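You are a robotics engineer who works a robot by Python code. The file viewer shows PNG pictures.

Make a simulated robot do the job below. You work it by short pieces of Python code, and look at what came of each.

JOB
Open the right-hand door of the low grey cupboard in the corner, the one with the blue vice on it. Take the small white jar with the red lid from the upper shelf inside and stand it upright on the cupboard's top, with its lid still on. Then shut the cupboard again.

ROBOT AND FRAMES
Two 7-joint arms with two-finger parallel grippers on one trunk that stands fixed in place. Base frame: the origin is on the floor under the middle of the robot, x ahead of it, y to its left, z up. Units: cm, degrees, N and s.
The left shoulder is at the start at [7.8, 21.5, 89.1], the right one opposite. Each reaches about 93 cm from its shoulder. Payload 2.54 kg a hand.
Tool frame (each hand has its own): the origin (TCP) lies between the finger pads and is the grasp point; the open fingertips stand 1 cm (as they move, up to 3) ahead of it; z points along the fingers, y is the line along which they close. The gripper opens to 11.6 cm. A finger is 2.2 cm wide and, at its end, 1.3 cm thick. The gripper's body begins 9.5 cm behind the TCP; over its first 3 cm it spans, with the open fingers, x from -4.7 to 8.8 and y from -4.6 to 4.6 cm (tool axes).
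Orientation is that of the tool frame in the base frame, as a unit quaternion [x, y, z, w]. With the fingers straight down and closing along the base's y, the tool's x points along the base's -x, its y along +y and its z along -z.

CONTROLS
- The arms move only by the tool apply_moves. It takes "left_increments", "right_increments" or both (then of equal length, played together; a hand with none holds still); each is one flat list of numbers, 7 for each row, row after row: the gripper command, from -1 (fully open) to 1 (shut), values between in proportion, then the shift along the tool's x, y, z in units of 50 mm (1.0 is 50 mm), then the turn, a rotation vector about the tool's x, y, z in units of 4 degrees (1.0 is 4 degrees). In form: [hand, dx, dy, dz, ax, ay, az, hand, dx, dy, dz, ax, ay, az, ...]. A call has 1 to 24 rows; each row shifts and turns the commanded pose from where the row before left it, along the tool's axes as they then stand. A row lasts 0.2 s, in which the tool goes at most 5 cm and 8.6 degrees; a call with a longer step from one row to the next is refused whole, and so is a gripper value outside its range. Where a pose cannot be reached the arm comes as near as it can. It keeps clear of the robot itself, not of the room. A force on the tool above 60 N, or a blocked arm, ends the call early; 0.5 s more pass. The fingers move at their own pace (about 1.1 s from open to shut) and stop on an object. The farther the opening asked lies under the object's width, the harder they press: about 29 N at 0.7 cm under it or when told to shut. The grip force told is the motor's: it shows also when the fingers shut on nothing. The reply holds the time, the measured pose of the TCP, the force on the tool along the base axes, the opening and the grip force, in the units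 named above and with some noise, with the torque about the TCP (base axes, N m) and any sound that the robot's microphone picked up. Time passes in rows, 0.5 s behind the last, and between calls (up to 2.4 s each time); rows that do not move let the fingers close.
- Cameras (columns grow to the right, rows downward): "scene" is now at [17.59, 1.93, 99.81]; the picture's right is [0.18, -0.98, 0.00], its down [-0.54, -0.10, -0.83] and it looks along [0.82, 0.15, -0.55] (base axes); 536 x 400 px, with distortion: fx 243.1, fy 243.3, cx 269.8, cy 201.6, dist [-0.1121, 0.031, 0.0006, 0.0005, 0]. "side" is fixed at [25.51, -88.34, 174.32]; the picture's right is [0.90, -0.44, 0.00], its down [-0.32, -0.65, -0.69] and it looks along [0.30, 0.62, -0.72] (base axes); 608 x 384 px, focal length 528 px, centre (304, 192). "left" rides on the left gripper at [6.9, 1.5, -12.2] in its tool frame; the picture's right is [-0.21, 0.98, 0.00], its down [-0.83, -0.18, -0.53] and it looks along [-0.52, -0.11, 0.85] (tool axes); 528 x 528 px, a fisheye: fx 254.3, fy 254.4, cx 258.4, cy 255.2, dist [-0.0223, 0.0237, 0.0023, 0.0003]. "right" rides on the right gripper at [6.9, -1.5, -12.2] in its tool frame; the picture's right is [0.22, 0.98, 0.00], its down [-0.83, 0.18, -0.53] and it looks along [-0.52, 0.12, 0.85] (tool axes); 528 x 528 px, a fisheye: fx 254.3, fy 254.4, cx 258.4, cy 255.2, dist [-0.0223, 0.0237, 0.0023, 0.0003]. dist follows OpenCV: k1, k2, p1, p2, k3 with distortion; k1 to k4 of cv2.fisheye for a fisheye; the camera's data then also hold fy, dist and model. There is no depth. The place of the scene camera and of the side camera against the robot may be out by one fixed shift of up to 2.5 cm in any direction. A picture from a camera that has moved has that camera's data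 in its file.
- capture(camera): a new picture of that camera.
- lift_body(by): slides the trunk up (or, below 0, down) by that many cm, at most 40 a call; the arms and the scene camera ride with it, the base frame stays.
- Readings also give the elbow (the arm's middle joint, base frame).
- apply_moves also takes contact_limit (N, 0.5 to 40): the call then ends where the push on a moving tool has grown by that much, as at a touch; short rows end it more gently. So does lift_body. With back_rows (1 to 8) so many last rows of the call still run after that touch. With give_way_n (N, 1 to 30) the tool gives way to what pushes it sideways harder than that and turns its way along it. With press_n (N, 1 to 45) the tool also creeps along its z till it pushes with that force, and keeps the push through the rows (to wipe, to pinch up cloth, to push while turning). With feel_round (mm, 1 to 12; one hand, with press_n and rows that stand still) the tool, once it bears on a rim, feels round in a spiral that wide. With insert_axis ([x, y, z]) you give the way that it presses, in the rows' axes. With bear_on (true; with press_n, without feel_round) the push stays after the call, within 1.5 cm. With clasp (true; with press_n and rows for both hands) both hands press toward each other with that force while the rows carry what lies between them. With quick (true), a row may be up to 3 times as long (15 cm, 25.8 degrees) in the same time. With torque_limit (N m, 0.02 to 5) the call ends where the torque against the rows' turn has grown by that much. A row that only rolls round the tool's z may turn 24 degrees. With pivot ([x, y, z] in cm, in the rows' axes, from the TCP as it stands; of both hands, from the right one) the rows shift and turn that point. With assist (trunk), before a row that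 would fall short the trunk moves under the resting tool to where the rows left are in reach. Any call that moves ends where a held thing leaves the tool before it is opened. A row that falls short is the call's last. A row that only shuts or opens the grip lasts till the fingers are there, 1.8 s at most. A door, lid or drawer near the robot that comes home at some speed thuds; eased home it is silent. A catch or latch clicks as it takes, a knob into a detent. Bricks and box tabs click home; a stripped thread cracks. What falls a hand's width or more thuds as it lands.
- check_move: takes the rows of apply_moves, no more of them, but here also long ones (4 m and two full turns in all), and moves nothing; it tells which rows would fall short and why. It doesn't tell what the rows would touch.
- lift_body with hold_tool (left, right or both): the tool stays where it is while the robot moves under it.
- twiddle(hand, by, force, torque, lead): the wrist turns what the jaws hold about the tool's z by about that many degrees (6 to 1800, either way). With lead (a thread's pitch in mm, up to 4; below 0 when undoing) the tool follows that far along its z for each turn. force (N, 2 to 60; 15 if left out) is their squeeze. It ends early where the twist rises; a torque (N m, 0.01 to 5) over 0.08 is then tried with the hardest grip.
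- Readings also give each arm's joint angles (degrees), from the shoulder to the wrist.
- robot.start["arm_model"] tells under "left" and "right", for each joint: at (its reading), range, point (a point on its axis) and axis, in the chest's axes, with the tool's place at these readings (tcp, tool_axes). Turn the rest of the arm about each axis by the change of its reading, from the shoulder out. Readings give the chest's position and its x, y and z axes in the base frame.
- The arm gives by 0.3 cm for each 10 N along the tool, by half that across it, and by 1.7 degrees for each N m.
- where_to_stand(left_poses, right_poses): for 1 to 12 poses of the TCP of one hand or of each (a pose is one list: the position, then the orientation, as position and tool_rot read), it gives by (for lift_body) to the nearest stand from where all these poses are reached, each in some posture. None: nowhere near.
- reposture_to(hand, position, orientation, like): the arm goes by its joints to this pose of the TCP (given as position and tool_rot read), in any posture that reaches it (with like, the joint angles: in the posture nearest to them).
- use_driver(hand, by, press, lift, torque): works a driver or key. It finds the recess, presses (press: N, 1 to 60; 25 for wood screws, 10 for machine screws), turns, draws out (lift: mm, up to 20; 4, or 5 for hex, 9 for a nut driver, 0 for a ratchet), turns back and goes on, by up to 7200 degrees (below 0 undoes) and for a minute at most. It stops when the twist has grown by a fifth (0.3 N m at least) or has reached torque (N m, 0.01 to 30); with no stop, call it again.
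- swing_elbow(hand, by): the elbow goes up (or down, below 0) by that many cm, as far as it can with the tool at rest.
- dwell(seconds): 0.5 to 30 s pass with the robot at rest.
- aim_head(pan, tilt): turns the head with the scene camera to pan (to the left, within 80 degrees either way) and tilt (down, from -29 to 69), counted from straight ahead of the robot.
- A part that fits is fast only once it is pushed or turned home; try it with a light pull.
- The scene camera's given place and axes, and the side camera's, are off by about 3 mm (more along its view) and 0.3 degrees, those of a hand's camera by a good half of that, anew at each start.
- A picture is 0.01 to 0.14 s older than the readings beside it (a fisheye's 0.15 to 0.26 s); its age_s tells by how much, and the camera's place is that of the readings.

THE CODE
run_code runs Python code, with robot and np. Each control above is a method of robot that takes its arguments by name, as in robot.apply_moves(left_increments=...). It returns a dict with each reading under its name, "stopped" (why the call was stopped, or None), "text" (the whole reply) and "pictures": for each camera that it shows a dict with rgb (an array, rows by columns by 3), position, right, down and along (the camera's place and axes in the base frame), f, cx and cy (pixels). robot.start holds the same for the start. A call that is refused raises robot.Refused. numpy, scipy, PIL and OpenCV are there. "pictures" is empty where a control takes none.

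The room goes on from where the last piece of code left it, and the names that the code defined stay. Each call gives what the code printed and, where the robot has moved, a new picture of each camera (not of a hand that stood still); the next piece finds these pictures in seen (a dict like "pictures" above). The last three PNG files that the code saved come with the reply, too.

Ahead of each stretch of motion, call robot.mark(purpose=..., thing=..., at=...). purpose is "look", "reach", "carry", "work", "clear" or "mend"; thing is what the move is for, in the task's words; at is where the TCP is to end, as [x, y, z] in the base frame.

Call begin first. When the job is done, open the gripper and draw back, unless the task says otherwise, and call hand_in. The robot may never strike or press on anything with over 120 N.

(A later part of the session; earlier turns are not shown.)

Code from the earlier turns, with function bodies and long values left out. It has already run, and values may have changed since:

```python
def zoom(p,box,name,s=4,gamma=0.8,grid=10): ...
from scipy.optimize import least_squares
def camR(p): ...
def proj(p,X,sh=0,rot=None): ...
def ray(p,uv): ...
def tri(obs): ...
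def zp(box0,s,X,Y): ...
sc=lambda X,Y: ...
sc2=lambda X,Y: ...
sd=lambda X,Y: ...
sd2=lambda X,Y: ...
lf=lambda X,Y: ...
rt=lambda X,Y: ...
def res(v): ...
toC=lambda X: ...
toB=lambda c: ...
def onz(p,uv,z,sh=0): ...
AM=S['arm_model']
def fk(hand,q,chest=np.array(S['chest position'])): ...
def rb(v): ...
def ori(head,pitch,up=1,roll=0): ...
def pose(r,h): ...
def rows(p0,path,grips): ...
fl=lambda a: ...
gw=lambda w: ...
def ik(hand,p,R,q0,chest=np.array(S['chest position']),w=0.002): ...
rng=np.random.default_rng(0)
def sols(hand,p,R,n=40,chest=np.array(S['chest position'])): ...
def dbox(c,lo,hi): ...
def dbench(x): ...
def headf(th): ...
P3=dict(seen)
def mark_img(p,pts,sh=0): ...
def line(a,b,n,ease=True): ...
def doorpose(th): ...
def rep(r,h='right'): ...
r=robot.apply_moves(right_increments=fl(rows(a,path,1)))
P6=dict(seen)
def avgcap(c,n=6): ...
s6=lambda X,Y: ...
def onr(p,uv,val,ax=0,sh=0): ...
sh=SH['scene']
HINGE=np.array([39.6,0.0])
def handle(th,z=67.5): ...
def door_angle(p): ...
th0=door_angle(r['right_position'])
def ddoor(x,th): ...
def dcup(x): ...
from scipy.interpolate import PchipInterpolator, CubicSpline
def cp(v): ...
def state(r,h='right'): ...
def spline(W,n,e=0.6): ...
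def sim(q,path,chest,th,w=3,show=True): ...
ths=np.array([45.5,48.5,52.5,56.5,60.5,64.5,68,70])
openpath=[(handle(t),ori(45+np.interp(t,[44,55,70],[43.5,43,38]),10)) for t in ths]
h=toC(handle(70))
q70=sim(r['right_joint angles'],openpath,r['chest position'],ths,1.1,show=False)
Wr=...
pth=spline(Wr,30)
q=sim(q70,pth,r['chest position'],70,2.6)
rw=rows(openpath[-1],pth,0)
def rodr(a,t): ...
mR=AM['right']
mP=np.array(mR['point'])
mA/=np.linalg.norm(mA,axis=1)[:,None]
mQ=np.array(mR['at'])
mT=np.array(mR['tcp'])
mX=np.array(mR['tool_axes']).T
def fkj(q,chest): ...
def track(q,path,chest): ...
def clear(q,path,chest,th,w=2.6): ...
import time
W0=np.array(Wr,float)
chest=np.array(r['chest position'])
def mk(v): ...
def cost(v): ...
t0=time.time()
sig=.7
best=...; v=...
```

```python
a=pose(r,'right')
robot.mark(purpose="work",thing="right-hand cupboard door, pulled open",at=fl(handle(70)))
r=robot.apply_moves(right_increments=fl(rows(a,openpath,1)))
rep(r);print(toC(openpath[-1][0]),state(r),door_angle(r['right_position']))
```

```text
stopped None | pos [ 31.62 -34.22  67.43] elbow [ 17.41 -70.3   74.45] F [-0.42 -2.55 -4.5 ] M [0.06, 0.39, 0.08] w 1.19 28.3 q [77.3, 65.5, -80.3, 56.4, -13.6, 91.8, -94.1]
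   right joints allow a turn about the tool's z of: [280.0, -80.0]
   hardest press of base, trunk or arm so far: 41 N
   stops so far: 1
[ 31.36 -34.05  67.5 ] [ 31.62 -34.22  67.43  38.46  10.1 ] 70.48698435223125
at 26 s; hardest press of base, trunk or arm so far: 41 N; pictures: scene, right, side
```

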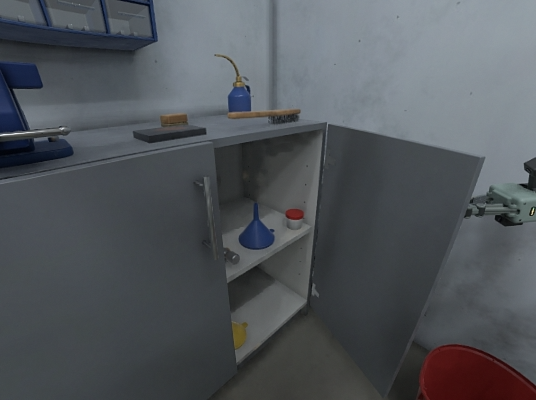

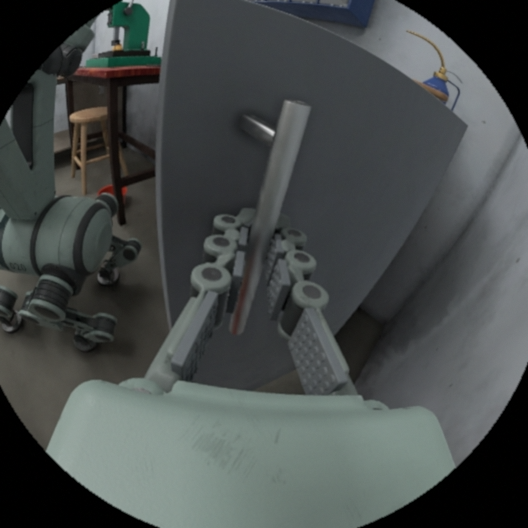

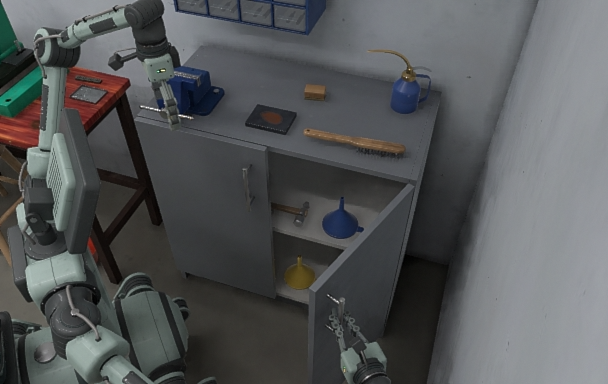

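```python
P7=dict(seen)
def comp(c,a,b):  # commanded c, rows made from a to b
    return (c[0]+c[1].apply(a[1].inv().apply(b[0]-a[0])),c[1]*a[1].inv()*b[1])
CMD=comp((toB([17.72,-26.86,67.5]),ori(headf(44),10)),a,openpath[-1]);print(toC(CMD[0]),CMD[1].as_quat(),r['right_tool_rot'])
HOPEN=state(r);h=HOPEN[:3]
Wr=[[*h,38.3,10],[h[0]+2.4,h[1]-3.3,67.5,39,10],[30.5,-42.8,65.5,46,10],[21.6,-43.5,61.5,61,10],[7.8,-39.5,55,66.5,10],[0,-30.3,54,53,11],[3.2,-19.9,54.2,21,13],[12.5,-10.4,53.8,-17.5,16],[23,-2,52,-48,18]]
pth=spline(Wr,32)
print(clear(r['right_joint angles'],pth,r['chest position'],70.5))
gr=[gw(2.8)]*16+[gw(7.6)]*16
rw=rows(CMD,pth,gr);print(np.linalg.norm(rw[:,1:4],axis=1).max()*5,np.linalg.norm(rw[:,4:],axis=1).max()*4)
print(robot.check_move(right_increments=fl(rows(CMD,pth[1::2],0)))['text'])
q=sim(r['right_joint angles'],pth[:16],r['chest position'],70.5,2.8)
```

```text
[ 31.61 -33.92  67.57] [ 0.58  0.51  0.48 -0.42] [0.576, 0.506, 0.476, -0.431]
{'bench': np.float64(11.541224182172812), 'arm': np.float64(9.427707353492679), 'body': np.float64(9.213849543870417), 'fing': np.float64(2.891257054632811), 'wall': np.float64(8.81432134657215), 'q6': np.float64(108.85810344418003), 'q4': np.float64(46.75158749796589)}
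4.422529231805864 6.925928695472011
every row is in reach
[ 32.7 -35.2  67.5] e0.0 el [ 17. -70.  74.] bench 16 wall 10 | door arm 23 body 12 fing 1.4 | cup arm 56 body 46.3 fing 34.5 [ 77.  65. -80.  53. -14.  95. -96.]
[ 34.  -37.1  67.5] e0.0 el [ 18. -69.  74.] bench 17 wall 9 | door arm 25 body 15 fing 2.3 | cup arm 58 body 48.1 fing 36.2 [ 78.  64. -80.  47. -14. 100. -96.]
[ 33.2 -40.1  67. ] e0.0 el [ 17. -71.  74.] bench 16 wall 9 | door arm 27 body 17 fing 2.9 | cup arm 60 body 50.8 fing 39.2 [ 77.  66. -80.  48. -14. 104. -98.]
[ 30.8 -42.7  65.7] e0.0 el [ 16. -73.  74.] bench 15 wall 10 | door arm 28 body 18 fing 4.9 | cup arm 61 body 52.8 fing 42.1 [  75.   69.  -81.   52.  -14.  106. -101.]
[ 28.3 -43.1  64.4] e0.0 el [ 16. -73.  74.] bench 15 wall 11 | door arm 27 body 17 fing 3.5 | cup arm 60 body 52.5 fing 43.1 [  73.   70.  -82.   56.  -14.  108. -103.]
[ 25.4 -43.4  63.2] e0.0 el [ 16. -74.  74.] bench 14 wall 13 | door arm 25 body 15 fing 3.3 | cup arm 58 body 51.9 fing 44.1 [  72.   71.  -82.   61.  -15.  109. -105.]
[ 22.2 -43.5  61.8] e0.0 el [ 16. -74.  74.] bench 14 wall 15 | door arm 22 body 13 fing 4.7 | cup arm 57 body 51.4 fing 44.4 [  70.   72.  -83.   67.  -16.  108. -108.]
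[ 18.8 -43.3  60.1] e0.0 el [ 15. -76.  74.] bench 12 wall 18 | door arm 20 body 12 fing 6.2 | cup arm 56 body 51.2 fing 42.2 [  68.   74.  -84.   75.  -17.  104. -109.]
[ 15.  -42.4  58.1] e0.0 el [ 15. -76.  73.] bench 12 wall 21 | door arm 18 body 10 fing 6.9 | cup arm 54 body 50.8 fing 39.5 [  66.   75.  -85.   82.  -17.   99. -111.]
[ 11.3 -41.1  56.2] e0.0 el [ 14. -76.  73.] bench 12 wall 25 | door arm 14 body 10 fing 7.9 | cup arm 53 body 48.9 fing 36.8 [  64.   76.  -87.   88.  -18.   93. -113.]
[  8.  -39.6  55. ] e0.0 el [ 14. -76.  73.] bench 12 wall 28 | door arm 12 body 9 fing 10.0 | cup arm 51 body 45.9 fing 34.3 [  63.   75.  -87.   94.  -19.   87. -113.]
[  5.  -37.5  54.6] e0.0 el [ 14. -76.  73.] bench 12 wall 31 | door arm 10 body 9 fing 12.5 | cup arm 51 body 42.9 fing 31.5 [  62.   75.  -88.   99.  -19.   80. -112.]
[  2.1 -34.6  54.2] e0.0 el [ 14. -76.  72.] bench 12 wall 35 | door arm 9 body 9 fing 15.4 | cup arm 49 body 39.5 fing 28.1 [  61.   74.  -88.  105.  -18.   69. -111.]
[  0.3 -31.6  54. ] e0.0 el [ 15. -76.  72.] bench 12 wall 38 | door arm 10 body 10 fing 17.7 | cup arm 46 body 36.6 fing 24.9 [  60.   73.  -88.  110.  -18.   59. -109.]
[  0.1 -29.1  54. ] e0.0 el [ 15. -75.  71.] bench 13 wall 39 | door arm 10 body 11 fing 18.5 | cup arm 45 body 34.7 fing 22.6 [  60.   72.  -88.  112.  -17.   51. -108.]
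[  0.4 -26.9  54. ] e0.0 el [ 15. -75.  71.] bench 13 wall 41 | door arm 10 body 11 fing 19.0 | cup arm 44 body 33.2 fing 20.6 [  59.   72.  -87.  114.  -16.   43. -107.]
at 26 s; hardest press of base, trunk or arm so far: 41 N; pictures: scene, side
```

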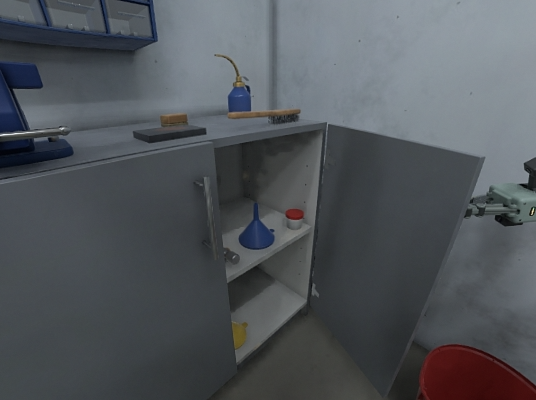

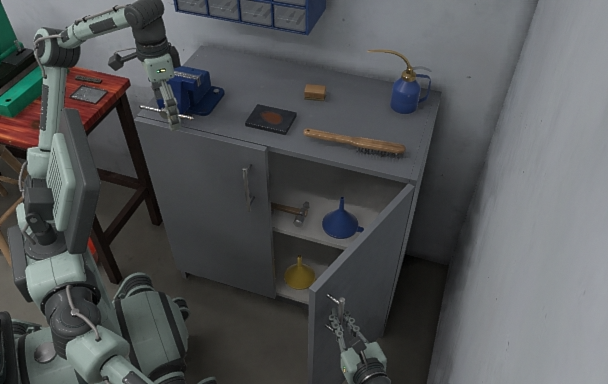

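```python
def go(path,grips,**kw):
    global CMD,r
    r=robot.apply_moves(right_increments=fl(rows(CMD,path,grips)),**kw)
    CMD=path[-1] if r['stopped'] is None else pose(r,'right')
    rep(r);print('   aim',toC(path[-1][0]),'state',state(r),'rot err',np.degrees((pose(r,'right')[1].inv()*path[-1][1]).as_rotvec()))
    return r
robot.mark(purpose="clear",thing="handle of the right-hand cupboard door",at=fl(pth[7][0]))
go([CMD]+pth[:8],gw(2.8));
```

```text
stopped None | pos [ 18.77 -43.18  60.39] elbow [ 14.84 -75.75  73.74] F [ 0.14  0.42 -0.7 ] M [0.02, 0.05, -0.04] w 2.81 0.1 q [67.8, 74.2, -83.2, 74.6, -16.7, 103.9, -109.1]
   right joints allow a turn about the tool's z of: [290.0, -70.0]
   hardest press of base, trunk or arm so far: 41 N
   stops so far: 1
   aim [ 18.85 -43.26  60.12] state [ 18.77 -43.18  60.39  62.96  10.07] rot err [-0.23  0.07  0.13]
at 29 s; hardest press of base, trunk or arm so far: 41 N; pictures: scene, right, side
```

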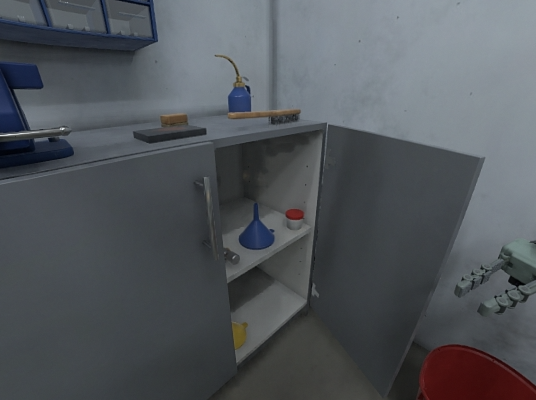

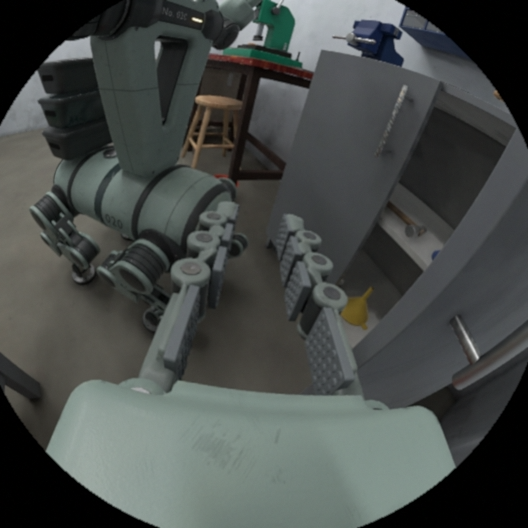

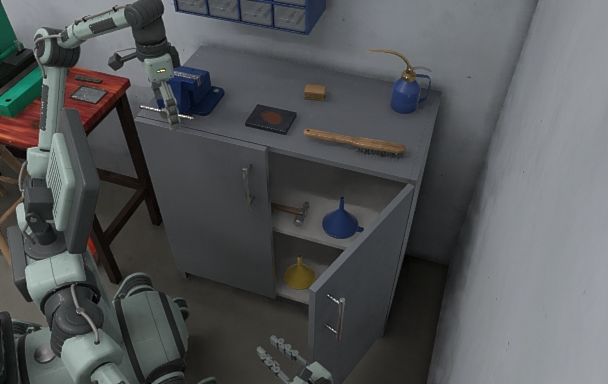

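```python
P8=dict(seen)
robot.mark(purpose="reach",thing="small white jar with the red lid",at=fl(pth[-1][0]))
go(pth[8:],gr[8:]);
P9={c:avgcap(c,3) for c in ('scene','right','side','left')}
zoom(P9['right'],(120,100,400,340),'a.png',4,gamma=.7)
zoom(P9['scene'],(215,140,380,290),'b.png',6,gamma=.7)
zoom(P9['left'],(120,170,320,370),'c.png',5,gamma=.7)
```

```text
stopped None | pos [23.1  -1.87 52.06] elbow [ 13.08 -50.3   60.35] F [0.85 0.42 0.3 ] M [0.01, 0.0, 0.0] w 7.6 0.0 q [56.8, 26.5, -74.1, 89.6, -9.5, -63.2, -98.6]
   right joints allow a turn about the tool's z of: [160.0, -130.0]
   hardest press of base, trunk or arm so far: 41 N
   stops so far: 1
   aim [23. -2. 52.] state [ 23.1   -1.87  52.06 -47.85  17.91] rot err [-0.14 -0.09 -0.08]
at 34 s; hardest press of base, trunk or arm so far: 41 N; pictures: scene, right, side, a.png, b.png, c.png
```

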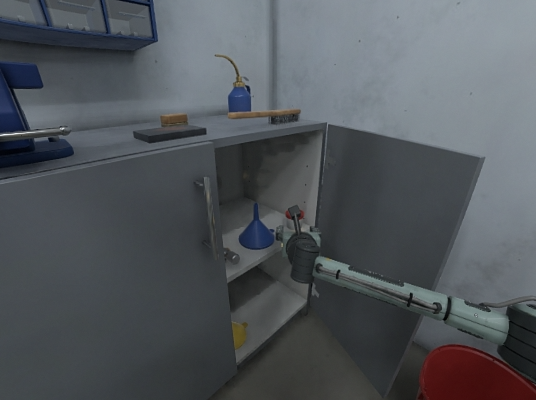

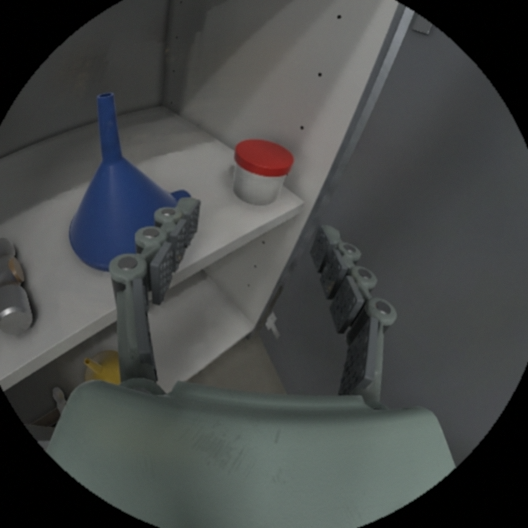

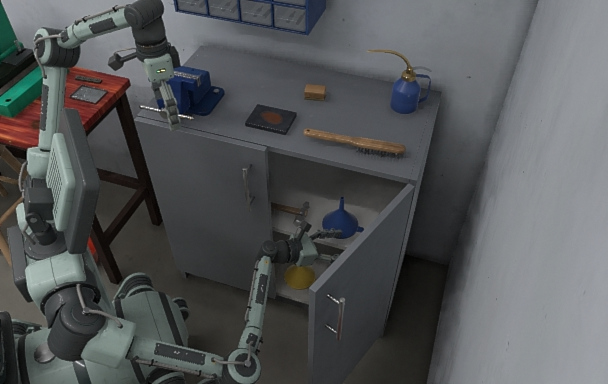

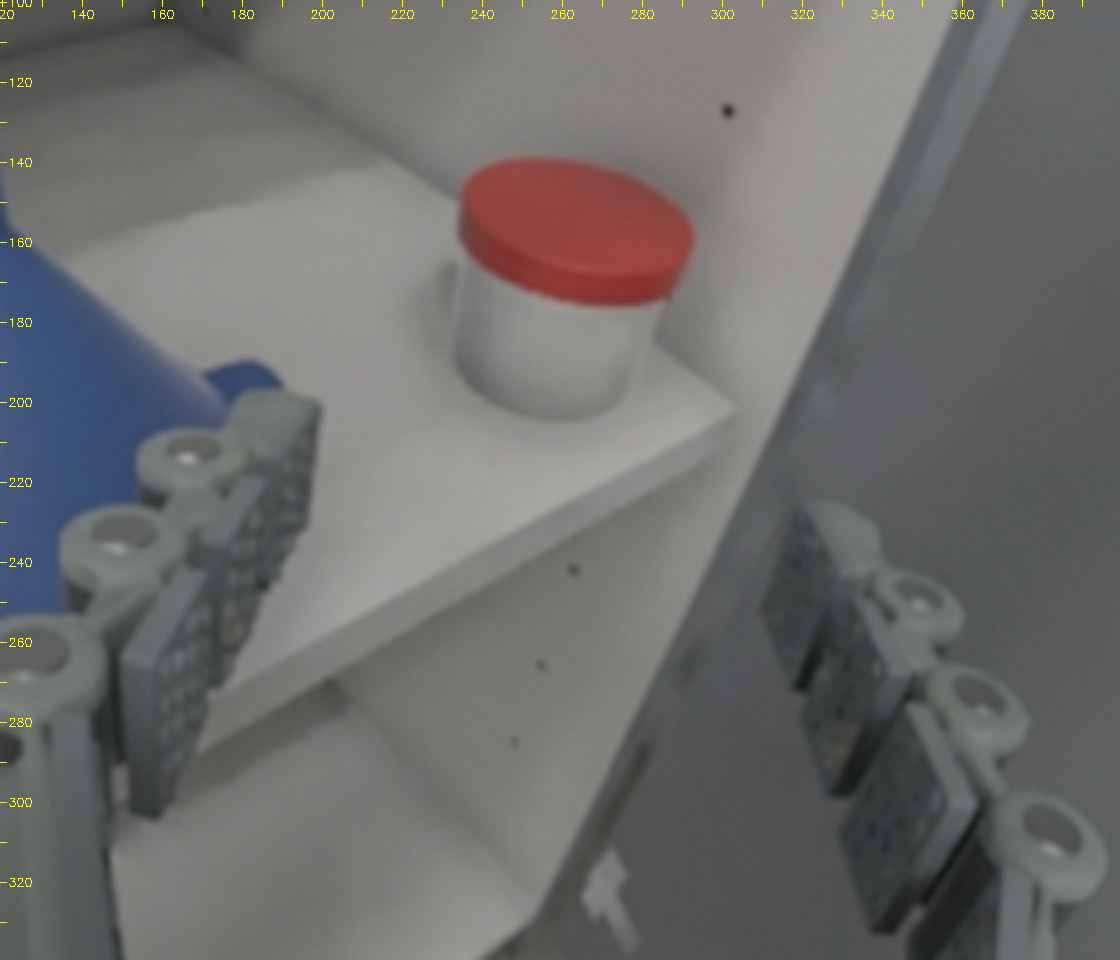

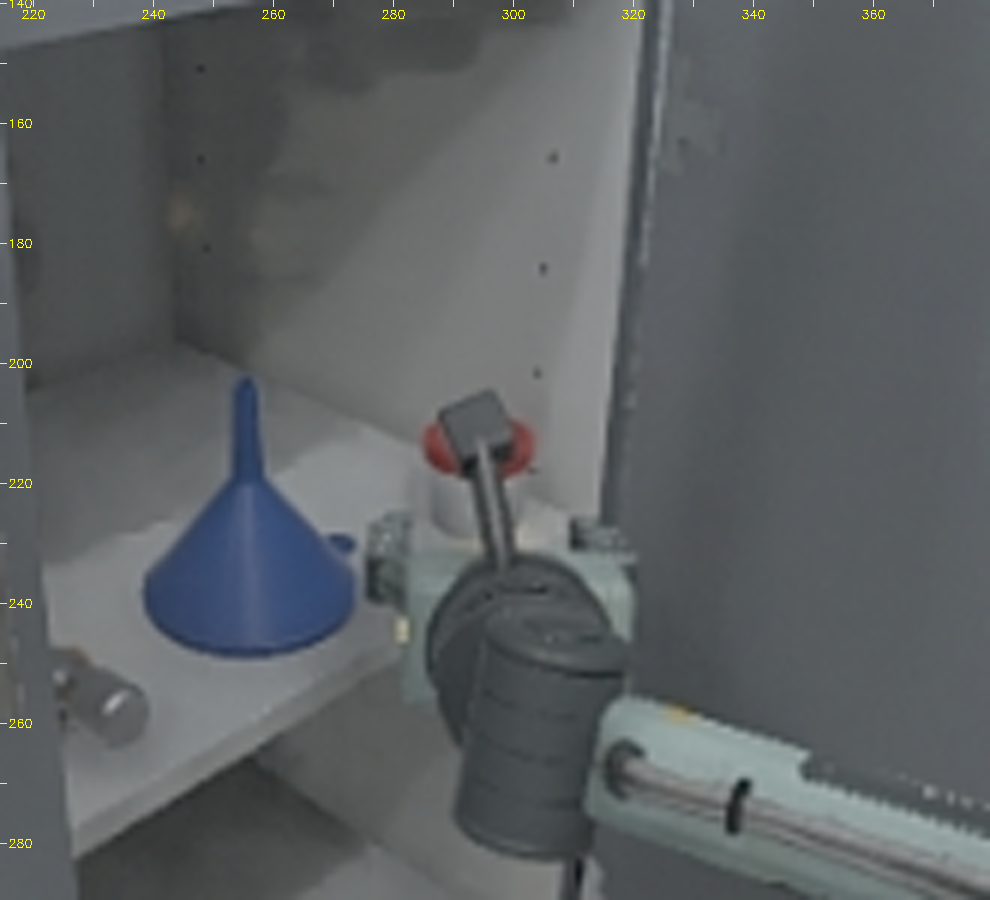

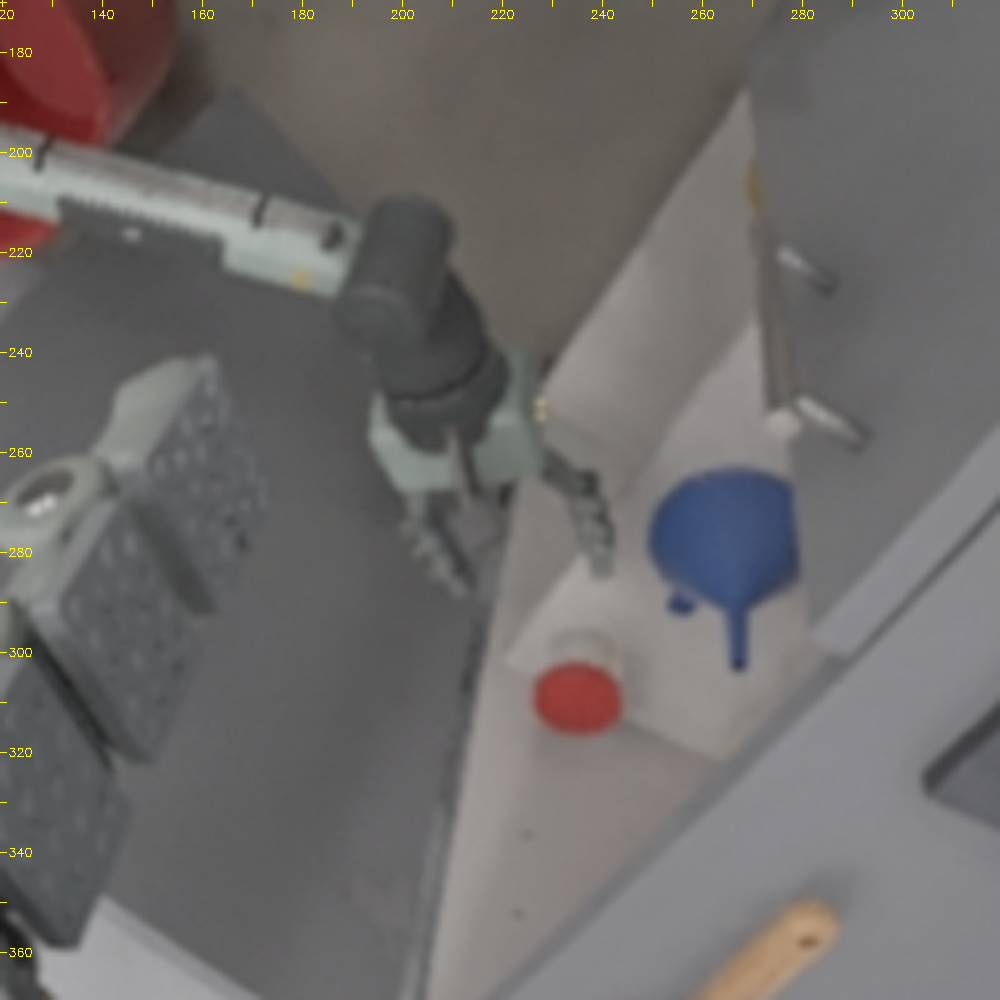

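```python
r9=lambda X,Y:zp((120,100),4,X,Y); s9=lambda X,Y:zp((215,140),6,X,Y); l9=lambda X,Y:zp((120,170),5,X,Y)
pr,pl,psn=P9['right'],P9['left'],P9['scene']
def triw(obs):
    x0=tri(obs)
    o=least_squares(lambda x:np.concatenate([proj(p,x,sh)-uv for p,uv,sh in obs]),x0);return o.x,o.fun
for n,obs in {
 'lid':[(pr,r9(577,213),0),(pl,l9(578,701),0),(P6['scene'],s6(718,304),sh)],
 'corner':[(pr,r9(737,408),0),(pl,l9(506,658),0),(P6['scene'],s6(868,425),sh)],
 'hole':[(pr,r9(728,111),0),(psn,s9(538,374),sh)],
 'hole2':[(pr,(319.5,74),0),(psn,s9(543,269),sh),(pl,l9(528,834),0)],
 'hole3':[(pr,(338.7,16.5),0),(psn,s9(553,158),sh),(pl,l9(518,914),0)],
 'ftip':[(pr,(105,95),0),(psn,s9(246,380),sh),(pl,l9(739,664),0)],
 'tab':[(pr,r9(250,377),0),(psn,s9(342,543),sh),(pl,l9(681,605),0)],
 'back':[(pr,(163,104),0),(psn,s9(176,340),sh)],
 }.items():
    x,e=triw(obs);print(n,toC(x),e.round(1))
# jar fit in the right picture for a given shelf height
top=[(462,200),(480,171),(530,158),(590,164),(650,189),(685,218),(693,240),(670,264),(610,273),(550,265),(495,242)]
lidb=[(461,240),(490,270),(540,294),(600,305),(650,302)]
base=[(455,360),(470,389),(510,412),(560,421),(600,414),(622,398)]
def circ(pts,z):
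    X=np.array([toC(onz(pr,r9(*u),z))[:2] for u in pts]);o=least_squares(lambda v:np.linalg.norm(X-v[:2],axis=1)-v[2],[34,8,3]);return o.x
for z in (44.6,45,45.4):
    def f(v): return np.concatenate([[np.linalg.norm(toC(onz(pr,r9(*u),zz))[:2]-v[:2])-rad for u in pts] for pts,zz,rad in((top,v[2],v[4]),(lidb,v[3],v[4]),(base,z,v[5]))])
    o=least_squares(f,[34,8,50,49,3,2.6]);print(z,o.x,abs(o.fun).max().round(2),'corner',toC(onz(pr,r9(737,408),z)),'wall',toC(onz(pr,r9(662,345),z)),toC(onz(pr,r9(385,157),z)),'edge',toC(onz(pr,r9(232,690),z)))
# fingers in tool frame
p,Rm=pose(r,'right')
def ontool(pic,uv,x):
    c=Rm.inv().apply(pic['position']-p);d=Rm.inv().apply(ray(pic,uv));return c+d*(x-c[0])/d[0]
for n,u in dict(Ltip_in=(321,402),Ltip_out=(243,392),Rtip_in=(806,503),Rtip_out=(868,518),Lk1=(190,450),Rk1=(918,594),Lk1out=(137,460),Rk1out=(962,612),Lk2=(120,535),Rk2=(979,698),Lk2out=(60,548),Rk2out=(1027,722),Lk3=(28,660),Rk3=(1052,832),Rk3out=(1106,865)).items():
    print(n,ontool(pr,r9(*u),1.1))
for n,u in dict(Ltip_in_bot=(310,520),Rtip_in_bot=(762,610)).items(): print(n,ontool(pr,r9(*u),-1.1))
```

```text
lid [33.02  7.39 50.89] [-0.3  0.4 -0.8  0.4 -0.  -1.2]
corner [37.05  3.22 45.82] [-0.4  0.7 -1.   1.1 -0.5 -1.4]
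hole [35.95  5.91 54.17] [ 0.1  0.1 -0.4 -0.3]
hole2 [37.42  6.81 59.75] [-0.4  0.   0.3 -0.3 -0.8 -0.1]
hole3 [37.8   6.98 65.95] [-0.2  0.   0.1 -0.3 -0.7 -0.1]
ftip [19.4  11.21 57.64] [-0.3  0.4  0.4 -0.6 -0.6  1.5]
tab [26.32 11.57 45.44] [-0.2  1.  -0.2 -1.5 -0.3  1.8]
back [38.27 40.15 45.59] [-0.3  0.7  0.6 -1.6]
44.6 [34.68  8.65 49.99 49.03  3.24  2.63] 0.12 corner [38.84  4.05 44.6 ] wall [39.14  7.52 44.6 ] [39.06 22.47 44.6 ] edge [20.99  3.88 44.6 ]
45 [34.24  8.3  50.26 49.33  3.16  2.57] 0.11 corner [38.31  3.8  45.  ] wall [38.6   7.19 45.  ] [38.52 21.81 45.  ] edge [20.85  3.63 45.  ]
45.4 [33.8   7.95 50.54 49.64  3.09  2.51] 0.11 corner [37.77  3.55 45.4 ] wall [38.06  6.86 45.4 ] [37.98 21.14 45.4 ] edge [20.72  3.39 45.4 ]
Ltip_in [ 1.1  -4.05  2.45]
Ltip_out [ 1.1  -5.29  2.32]
Rtip_in [1.1  3.81 2.3 ]
Rtip_out [1.1  4.93 2.28]
Lk1 [ 1.1  -5.37 -0.05]
Rk1 [ 1.1   5.04 -0.13]
Lk1out [ 1.1  -5.94 -0.61]
Rk1out [ 1.1  5.7 -0.4]
Lk2 [ 1.1  -5.42 -2.56]
Rk2 [ 1.1   5.09 -2.66]
Lk2out [ 1.1  -5.97 -3.06]
Rk2out [ 1.1   5.69 -3.02]
Lk3 [ 1.1  -5.43 -5.1 ]
Rk3 [ 1.1   5.13 -5.11]
Rk3out [ 1.1   5.69 -5.56]
Ltip_in_bot [-1.1  -4.03  2.66]
Rtip_in_bot [-1.1  3.8  2.5]
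at 34 s; hardest press of base, trunk or arm so far: 41 N; pictures: none, as the robot has not moved
```

```python
zoom(P8['side'],(262,185,392,305),'a.png',8,gamma=.7,grid=5)
zoom(P9['right'],(0,70,220,400),'b.png',3,gamma=.7)
zoom(P3['right'],(0,110,300,380),'c.png',4,gamma=.8)
for uv in [(338.7,16.5),(319.5,74),r9(728,111),r9(574,569),r9(541,665),r9(515,742)]: print(onr(pr,uv,38.1))
print(onr(pr,r9(765,437),38.1),onr(pr,r9(950,0),38.1),onr(pr,r9(532,920),38.1))
```

```text
[38.1   7.14 66.01]
[38.1   7.19 59.69]
[38.1   7.26 53.33]
[38.1   7.43 34.32]
[38.1   7.52 27.98]
[38.1   7.59 21.62]
[38.1   2.49 44.93] [38.1   2.51 58.86] [38.1   2.75  8.15]
at 34 s; hardest press of base, trunk or arm so far: 41 N; pictures: a.png, b.png, c.png
```

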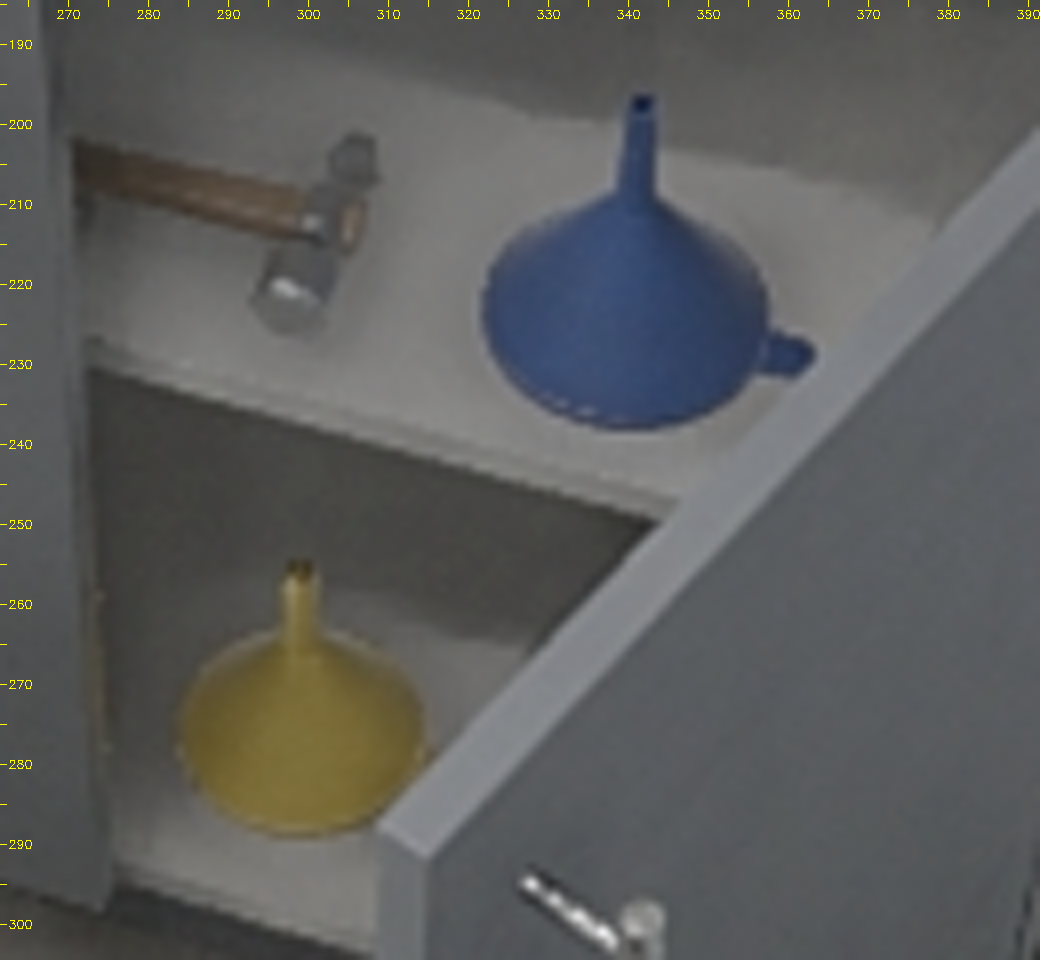

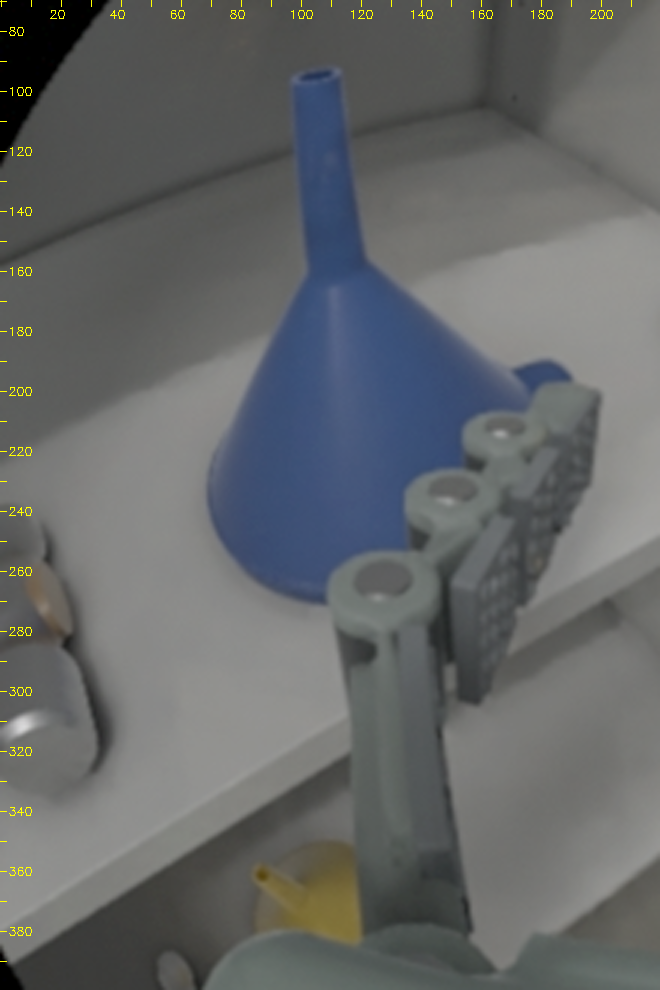

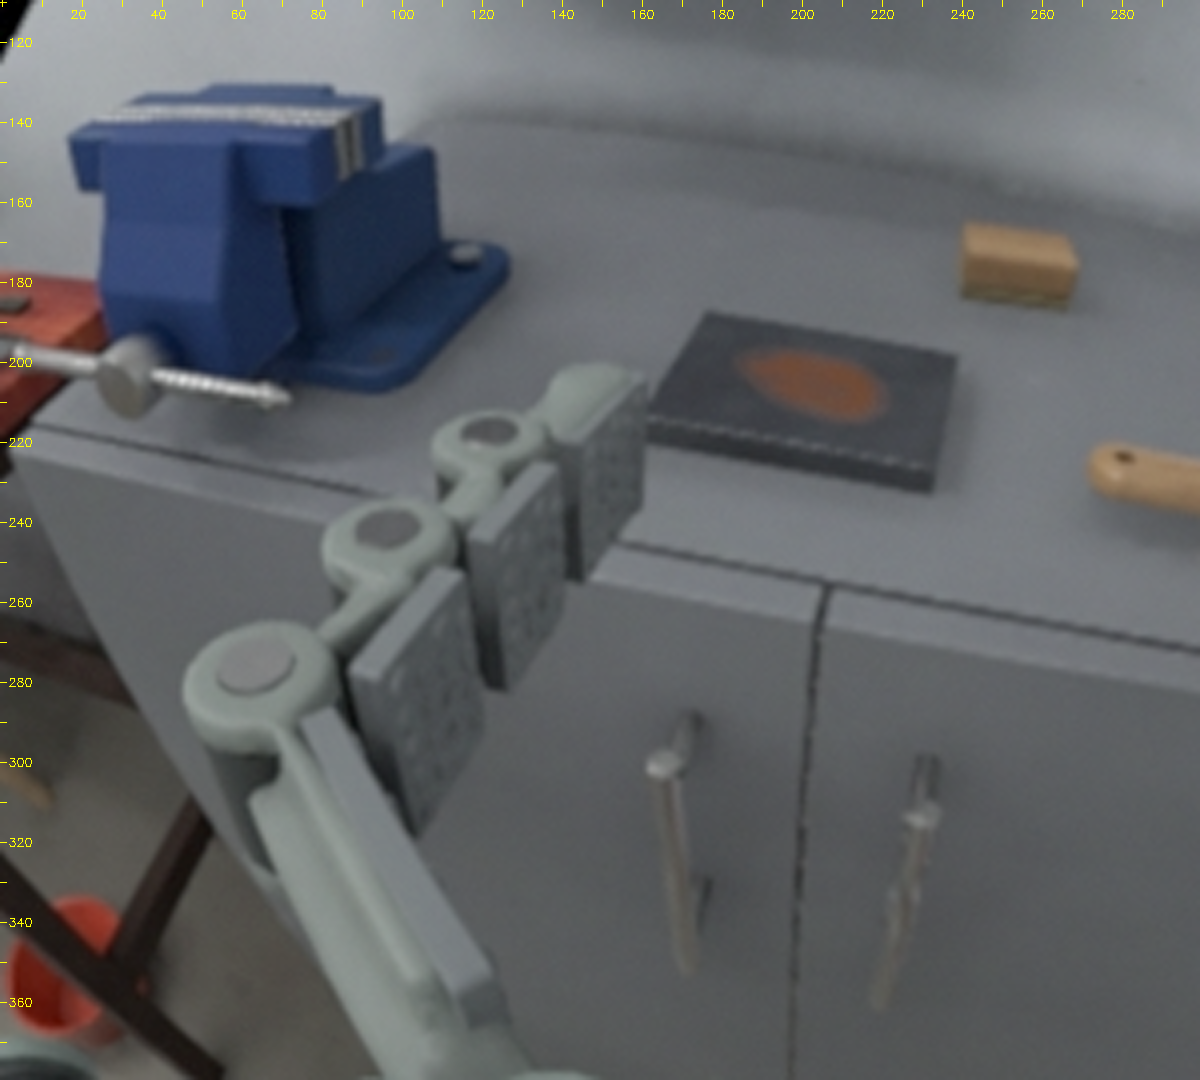

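```python
J=np.array([34.35,8.15,45.0]);psi,pit=-53,22
Rg=ori(45+psi,pit)
fwd=np.array([np.cos(np.radians(45+psi)),np.sin(np.radians(45+psi)),0])
def graspTCP(J): return toB(J+[0,0,2.25])-Rg.apply([0,0.15,1.3])
G=graspTCP(J);print(toC(G))
pre=G-4.3*fwd+[0,0,0.7]
robot.mark(purpose="reach",thing="small white jar with the red lid",at=fl(G))
go(line(CMD,(pre,Rg),7),gw(7.0));
P10={c:avgcap(c,3) for c in ('scene','right','side','left')}
zoom(P10['right'],(120,120,400,360),'a.png',4,gamma=.7)
zoom(P10['side'],(262,185,392,305),'b.png',7,gamma=.7)
zoom(P10['left'],(180,220,300,340),'c.png',8,gamma=.7)
```

```text
[33.3   7.54 47.74]
stopped None | pos [29.88  5.06 48.45] elbow [  9.48 -41.96  62.08] F [-0.35 -0.21 -0.4 ] M [0.01, 0.0, 0.03] w 6.98 0.0 q [61.9, 11.9, -73.1, 57.3, -5.5, -51.5, -99.9]
   right joints allow a turn about the tool's z of: [240.0, -120.0]
   hardest press of base, trunk or arm so far: 41 N
   stops so far: 1
   aim [29.86  4.96 48.44] state [ 29.88   5.06  48.45 -52.87  21.97] rot err [-0.12 -0.03  0.17]
at 36 s; hardest press of base, trunk or arm so far: 41 N; pictures: scene, right, side, a.png, b.png, c.png
```

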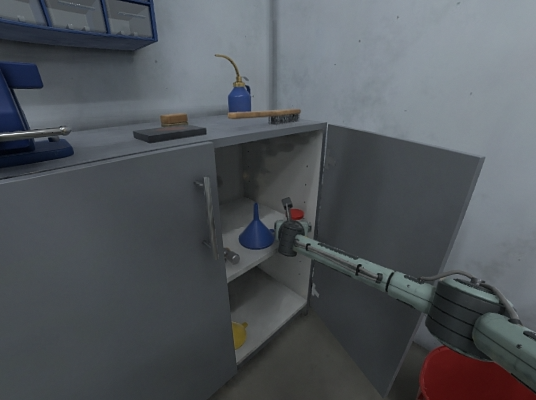

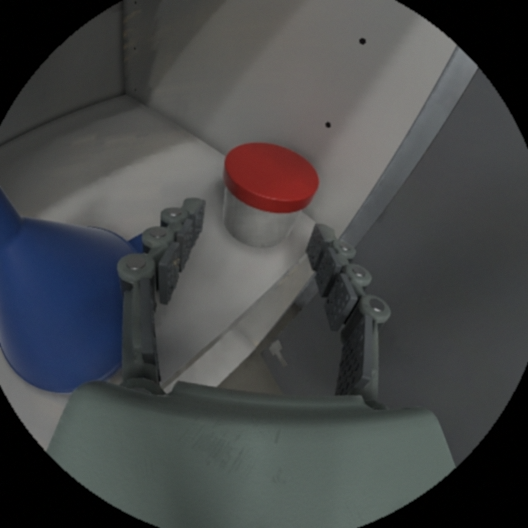

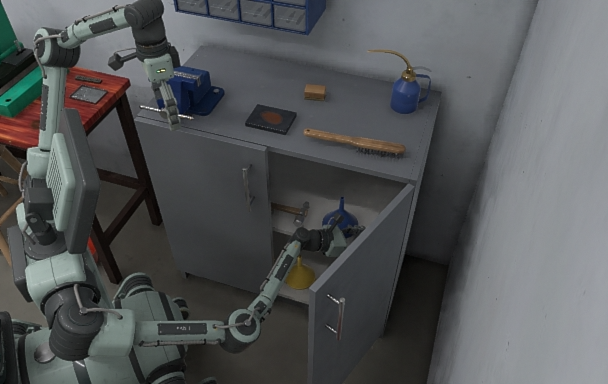

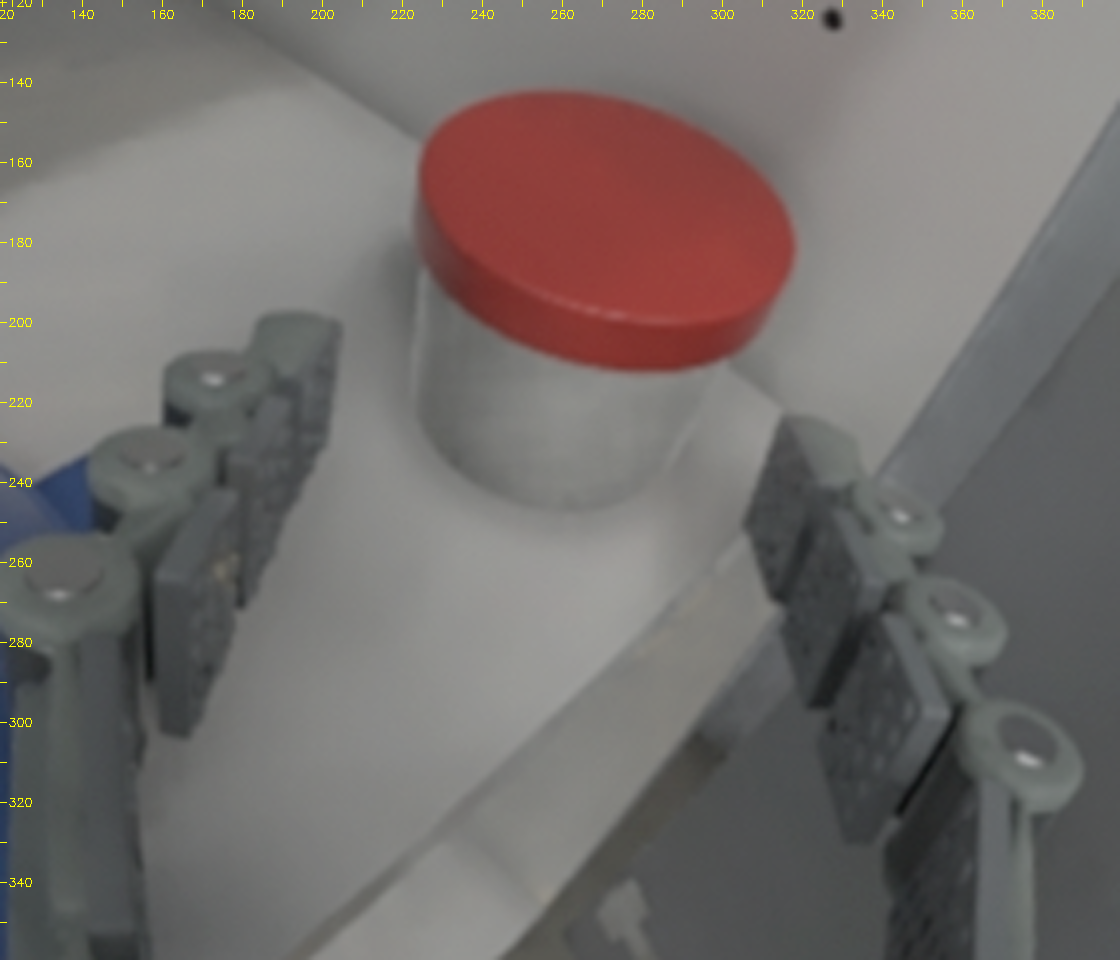

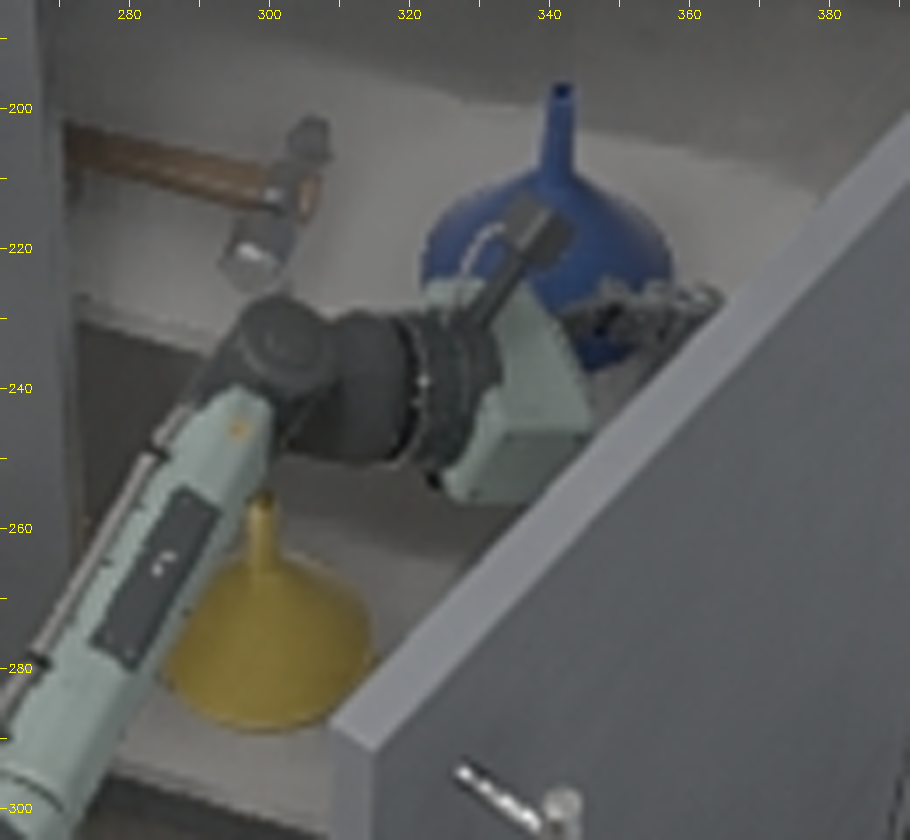

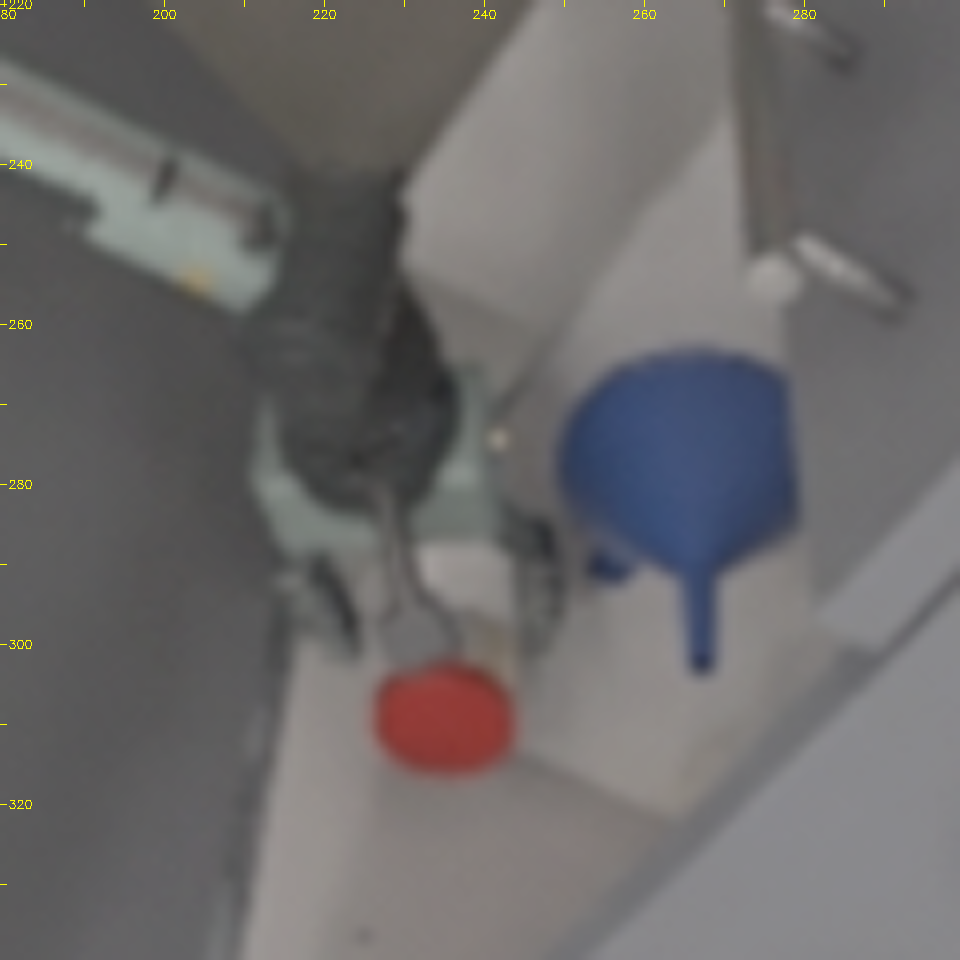

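```python
pr2=P10['right'];r10=lambda X,Y:zp((120,120),4,X,Y)
top2=[(419,170),(440,126),(490,99),(555,90),(630,98),(700,126),(760,174),(790,220),(795,248),(770,295),(720,317),(660,322),(590,311),(520,287),(460,248)]
lidb2=[(416,240),(450,298),(520,345),(590,367),(650,372),(710,363)]
base2=[(420,420),(445,463),(500,500),(560,512),(610,505),(650,483)]
def f(v):
    out=[]
    for pic,fn,T,Lb,B in((pr,r9,top,lidb,base),(pr2,r10,top2,lidb2,base2)):
        for pts,zz,rad in((T,v[2],v[4]),(Lb,v[3],v[4]),(B,v[6],v[5])):
            out+=[np.linalg.norm(toC(onz(pic,fn(*u),zz))[:2]-v[:2])-rad for u in pts]
    return out
o=least_squares(f,[34,8,50,49,3,2.6,45]);print(o.x,abs(o.fun).max());JF=o.x
print('hole',toC(triw([(pr,r9(728,111),0),(pr2,r10(833,19),0)])[0]),toC(triw([(pr,(319.5,74),0),(pr2,(362,41),0)])[0]))
z=o.x[6];print('wall',toC(onz(pr2,r10(770,395),z)),toC(onz(pr2,r10(400,130),z)),'edge',toC(onz(pr2,r10(600,667),z)))
p,Rm=pose(r,'right')
for n,u in dict(Ltip_in=(342,324),Rtip_in=(786,416),Rtip_out=(850,431)).items(): print(n,ontool(pr2,r10(*u),1.1))
print('jar in tool',Rm.inv().apply(toB([JF[0],JF[1],z+2.25])-p))
```

```text
[33.43  7.79 50.73 49.8   3.03  2.51 45.69] 0.18083423725934455
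hole [38.61  7.58 53.03] [38.84  7.63 59.58]
wall [37.35  5.18 45.69] [37.36 16.53 45.69] edge [29.84  3.56 45.69]
Ltip_in [ 1.1  -3.79  2.25]
Rtip_in [1.1  3.34 2.16]
Rtip_out [1.1  4.48 2.16]
jar in tool [ 1.2  -0.03  4.34]
at 36 s; hardest press of base, trunk or arm so far: 41 N; pictures: none, as the robot has not moved
```

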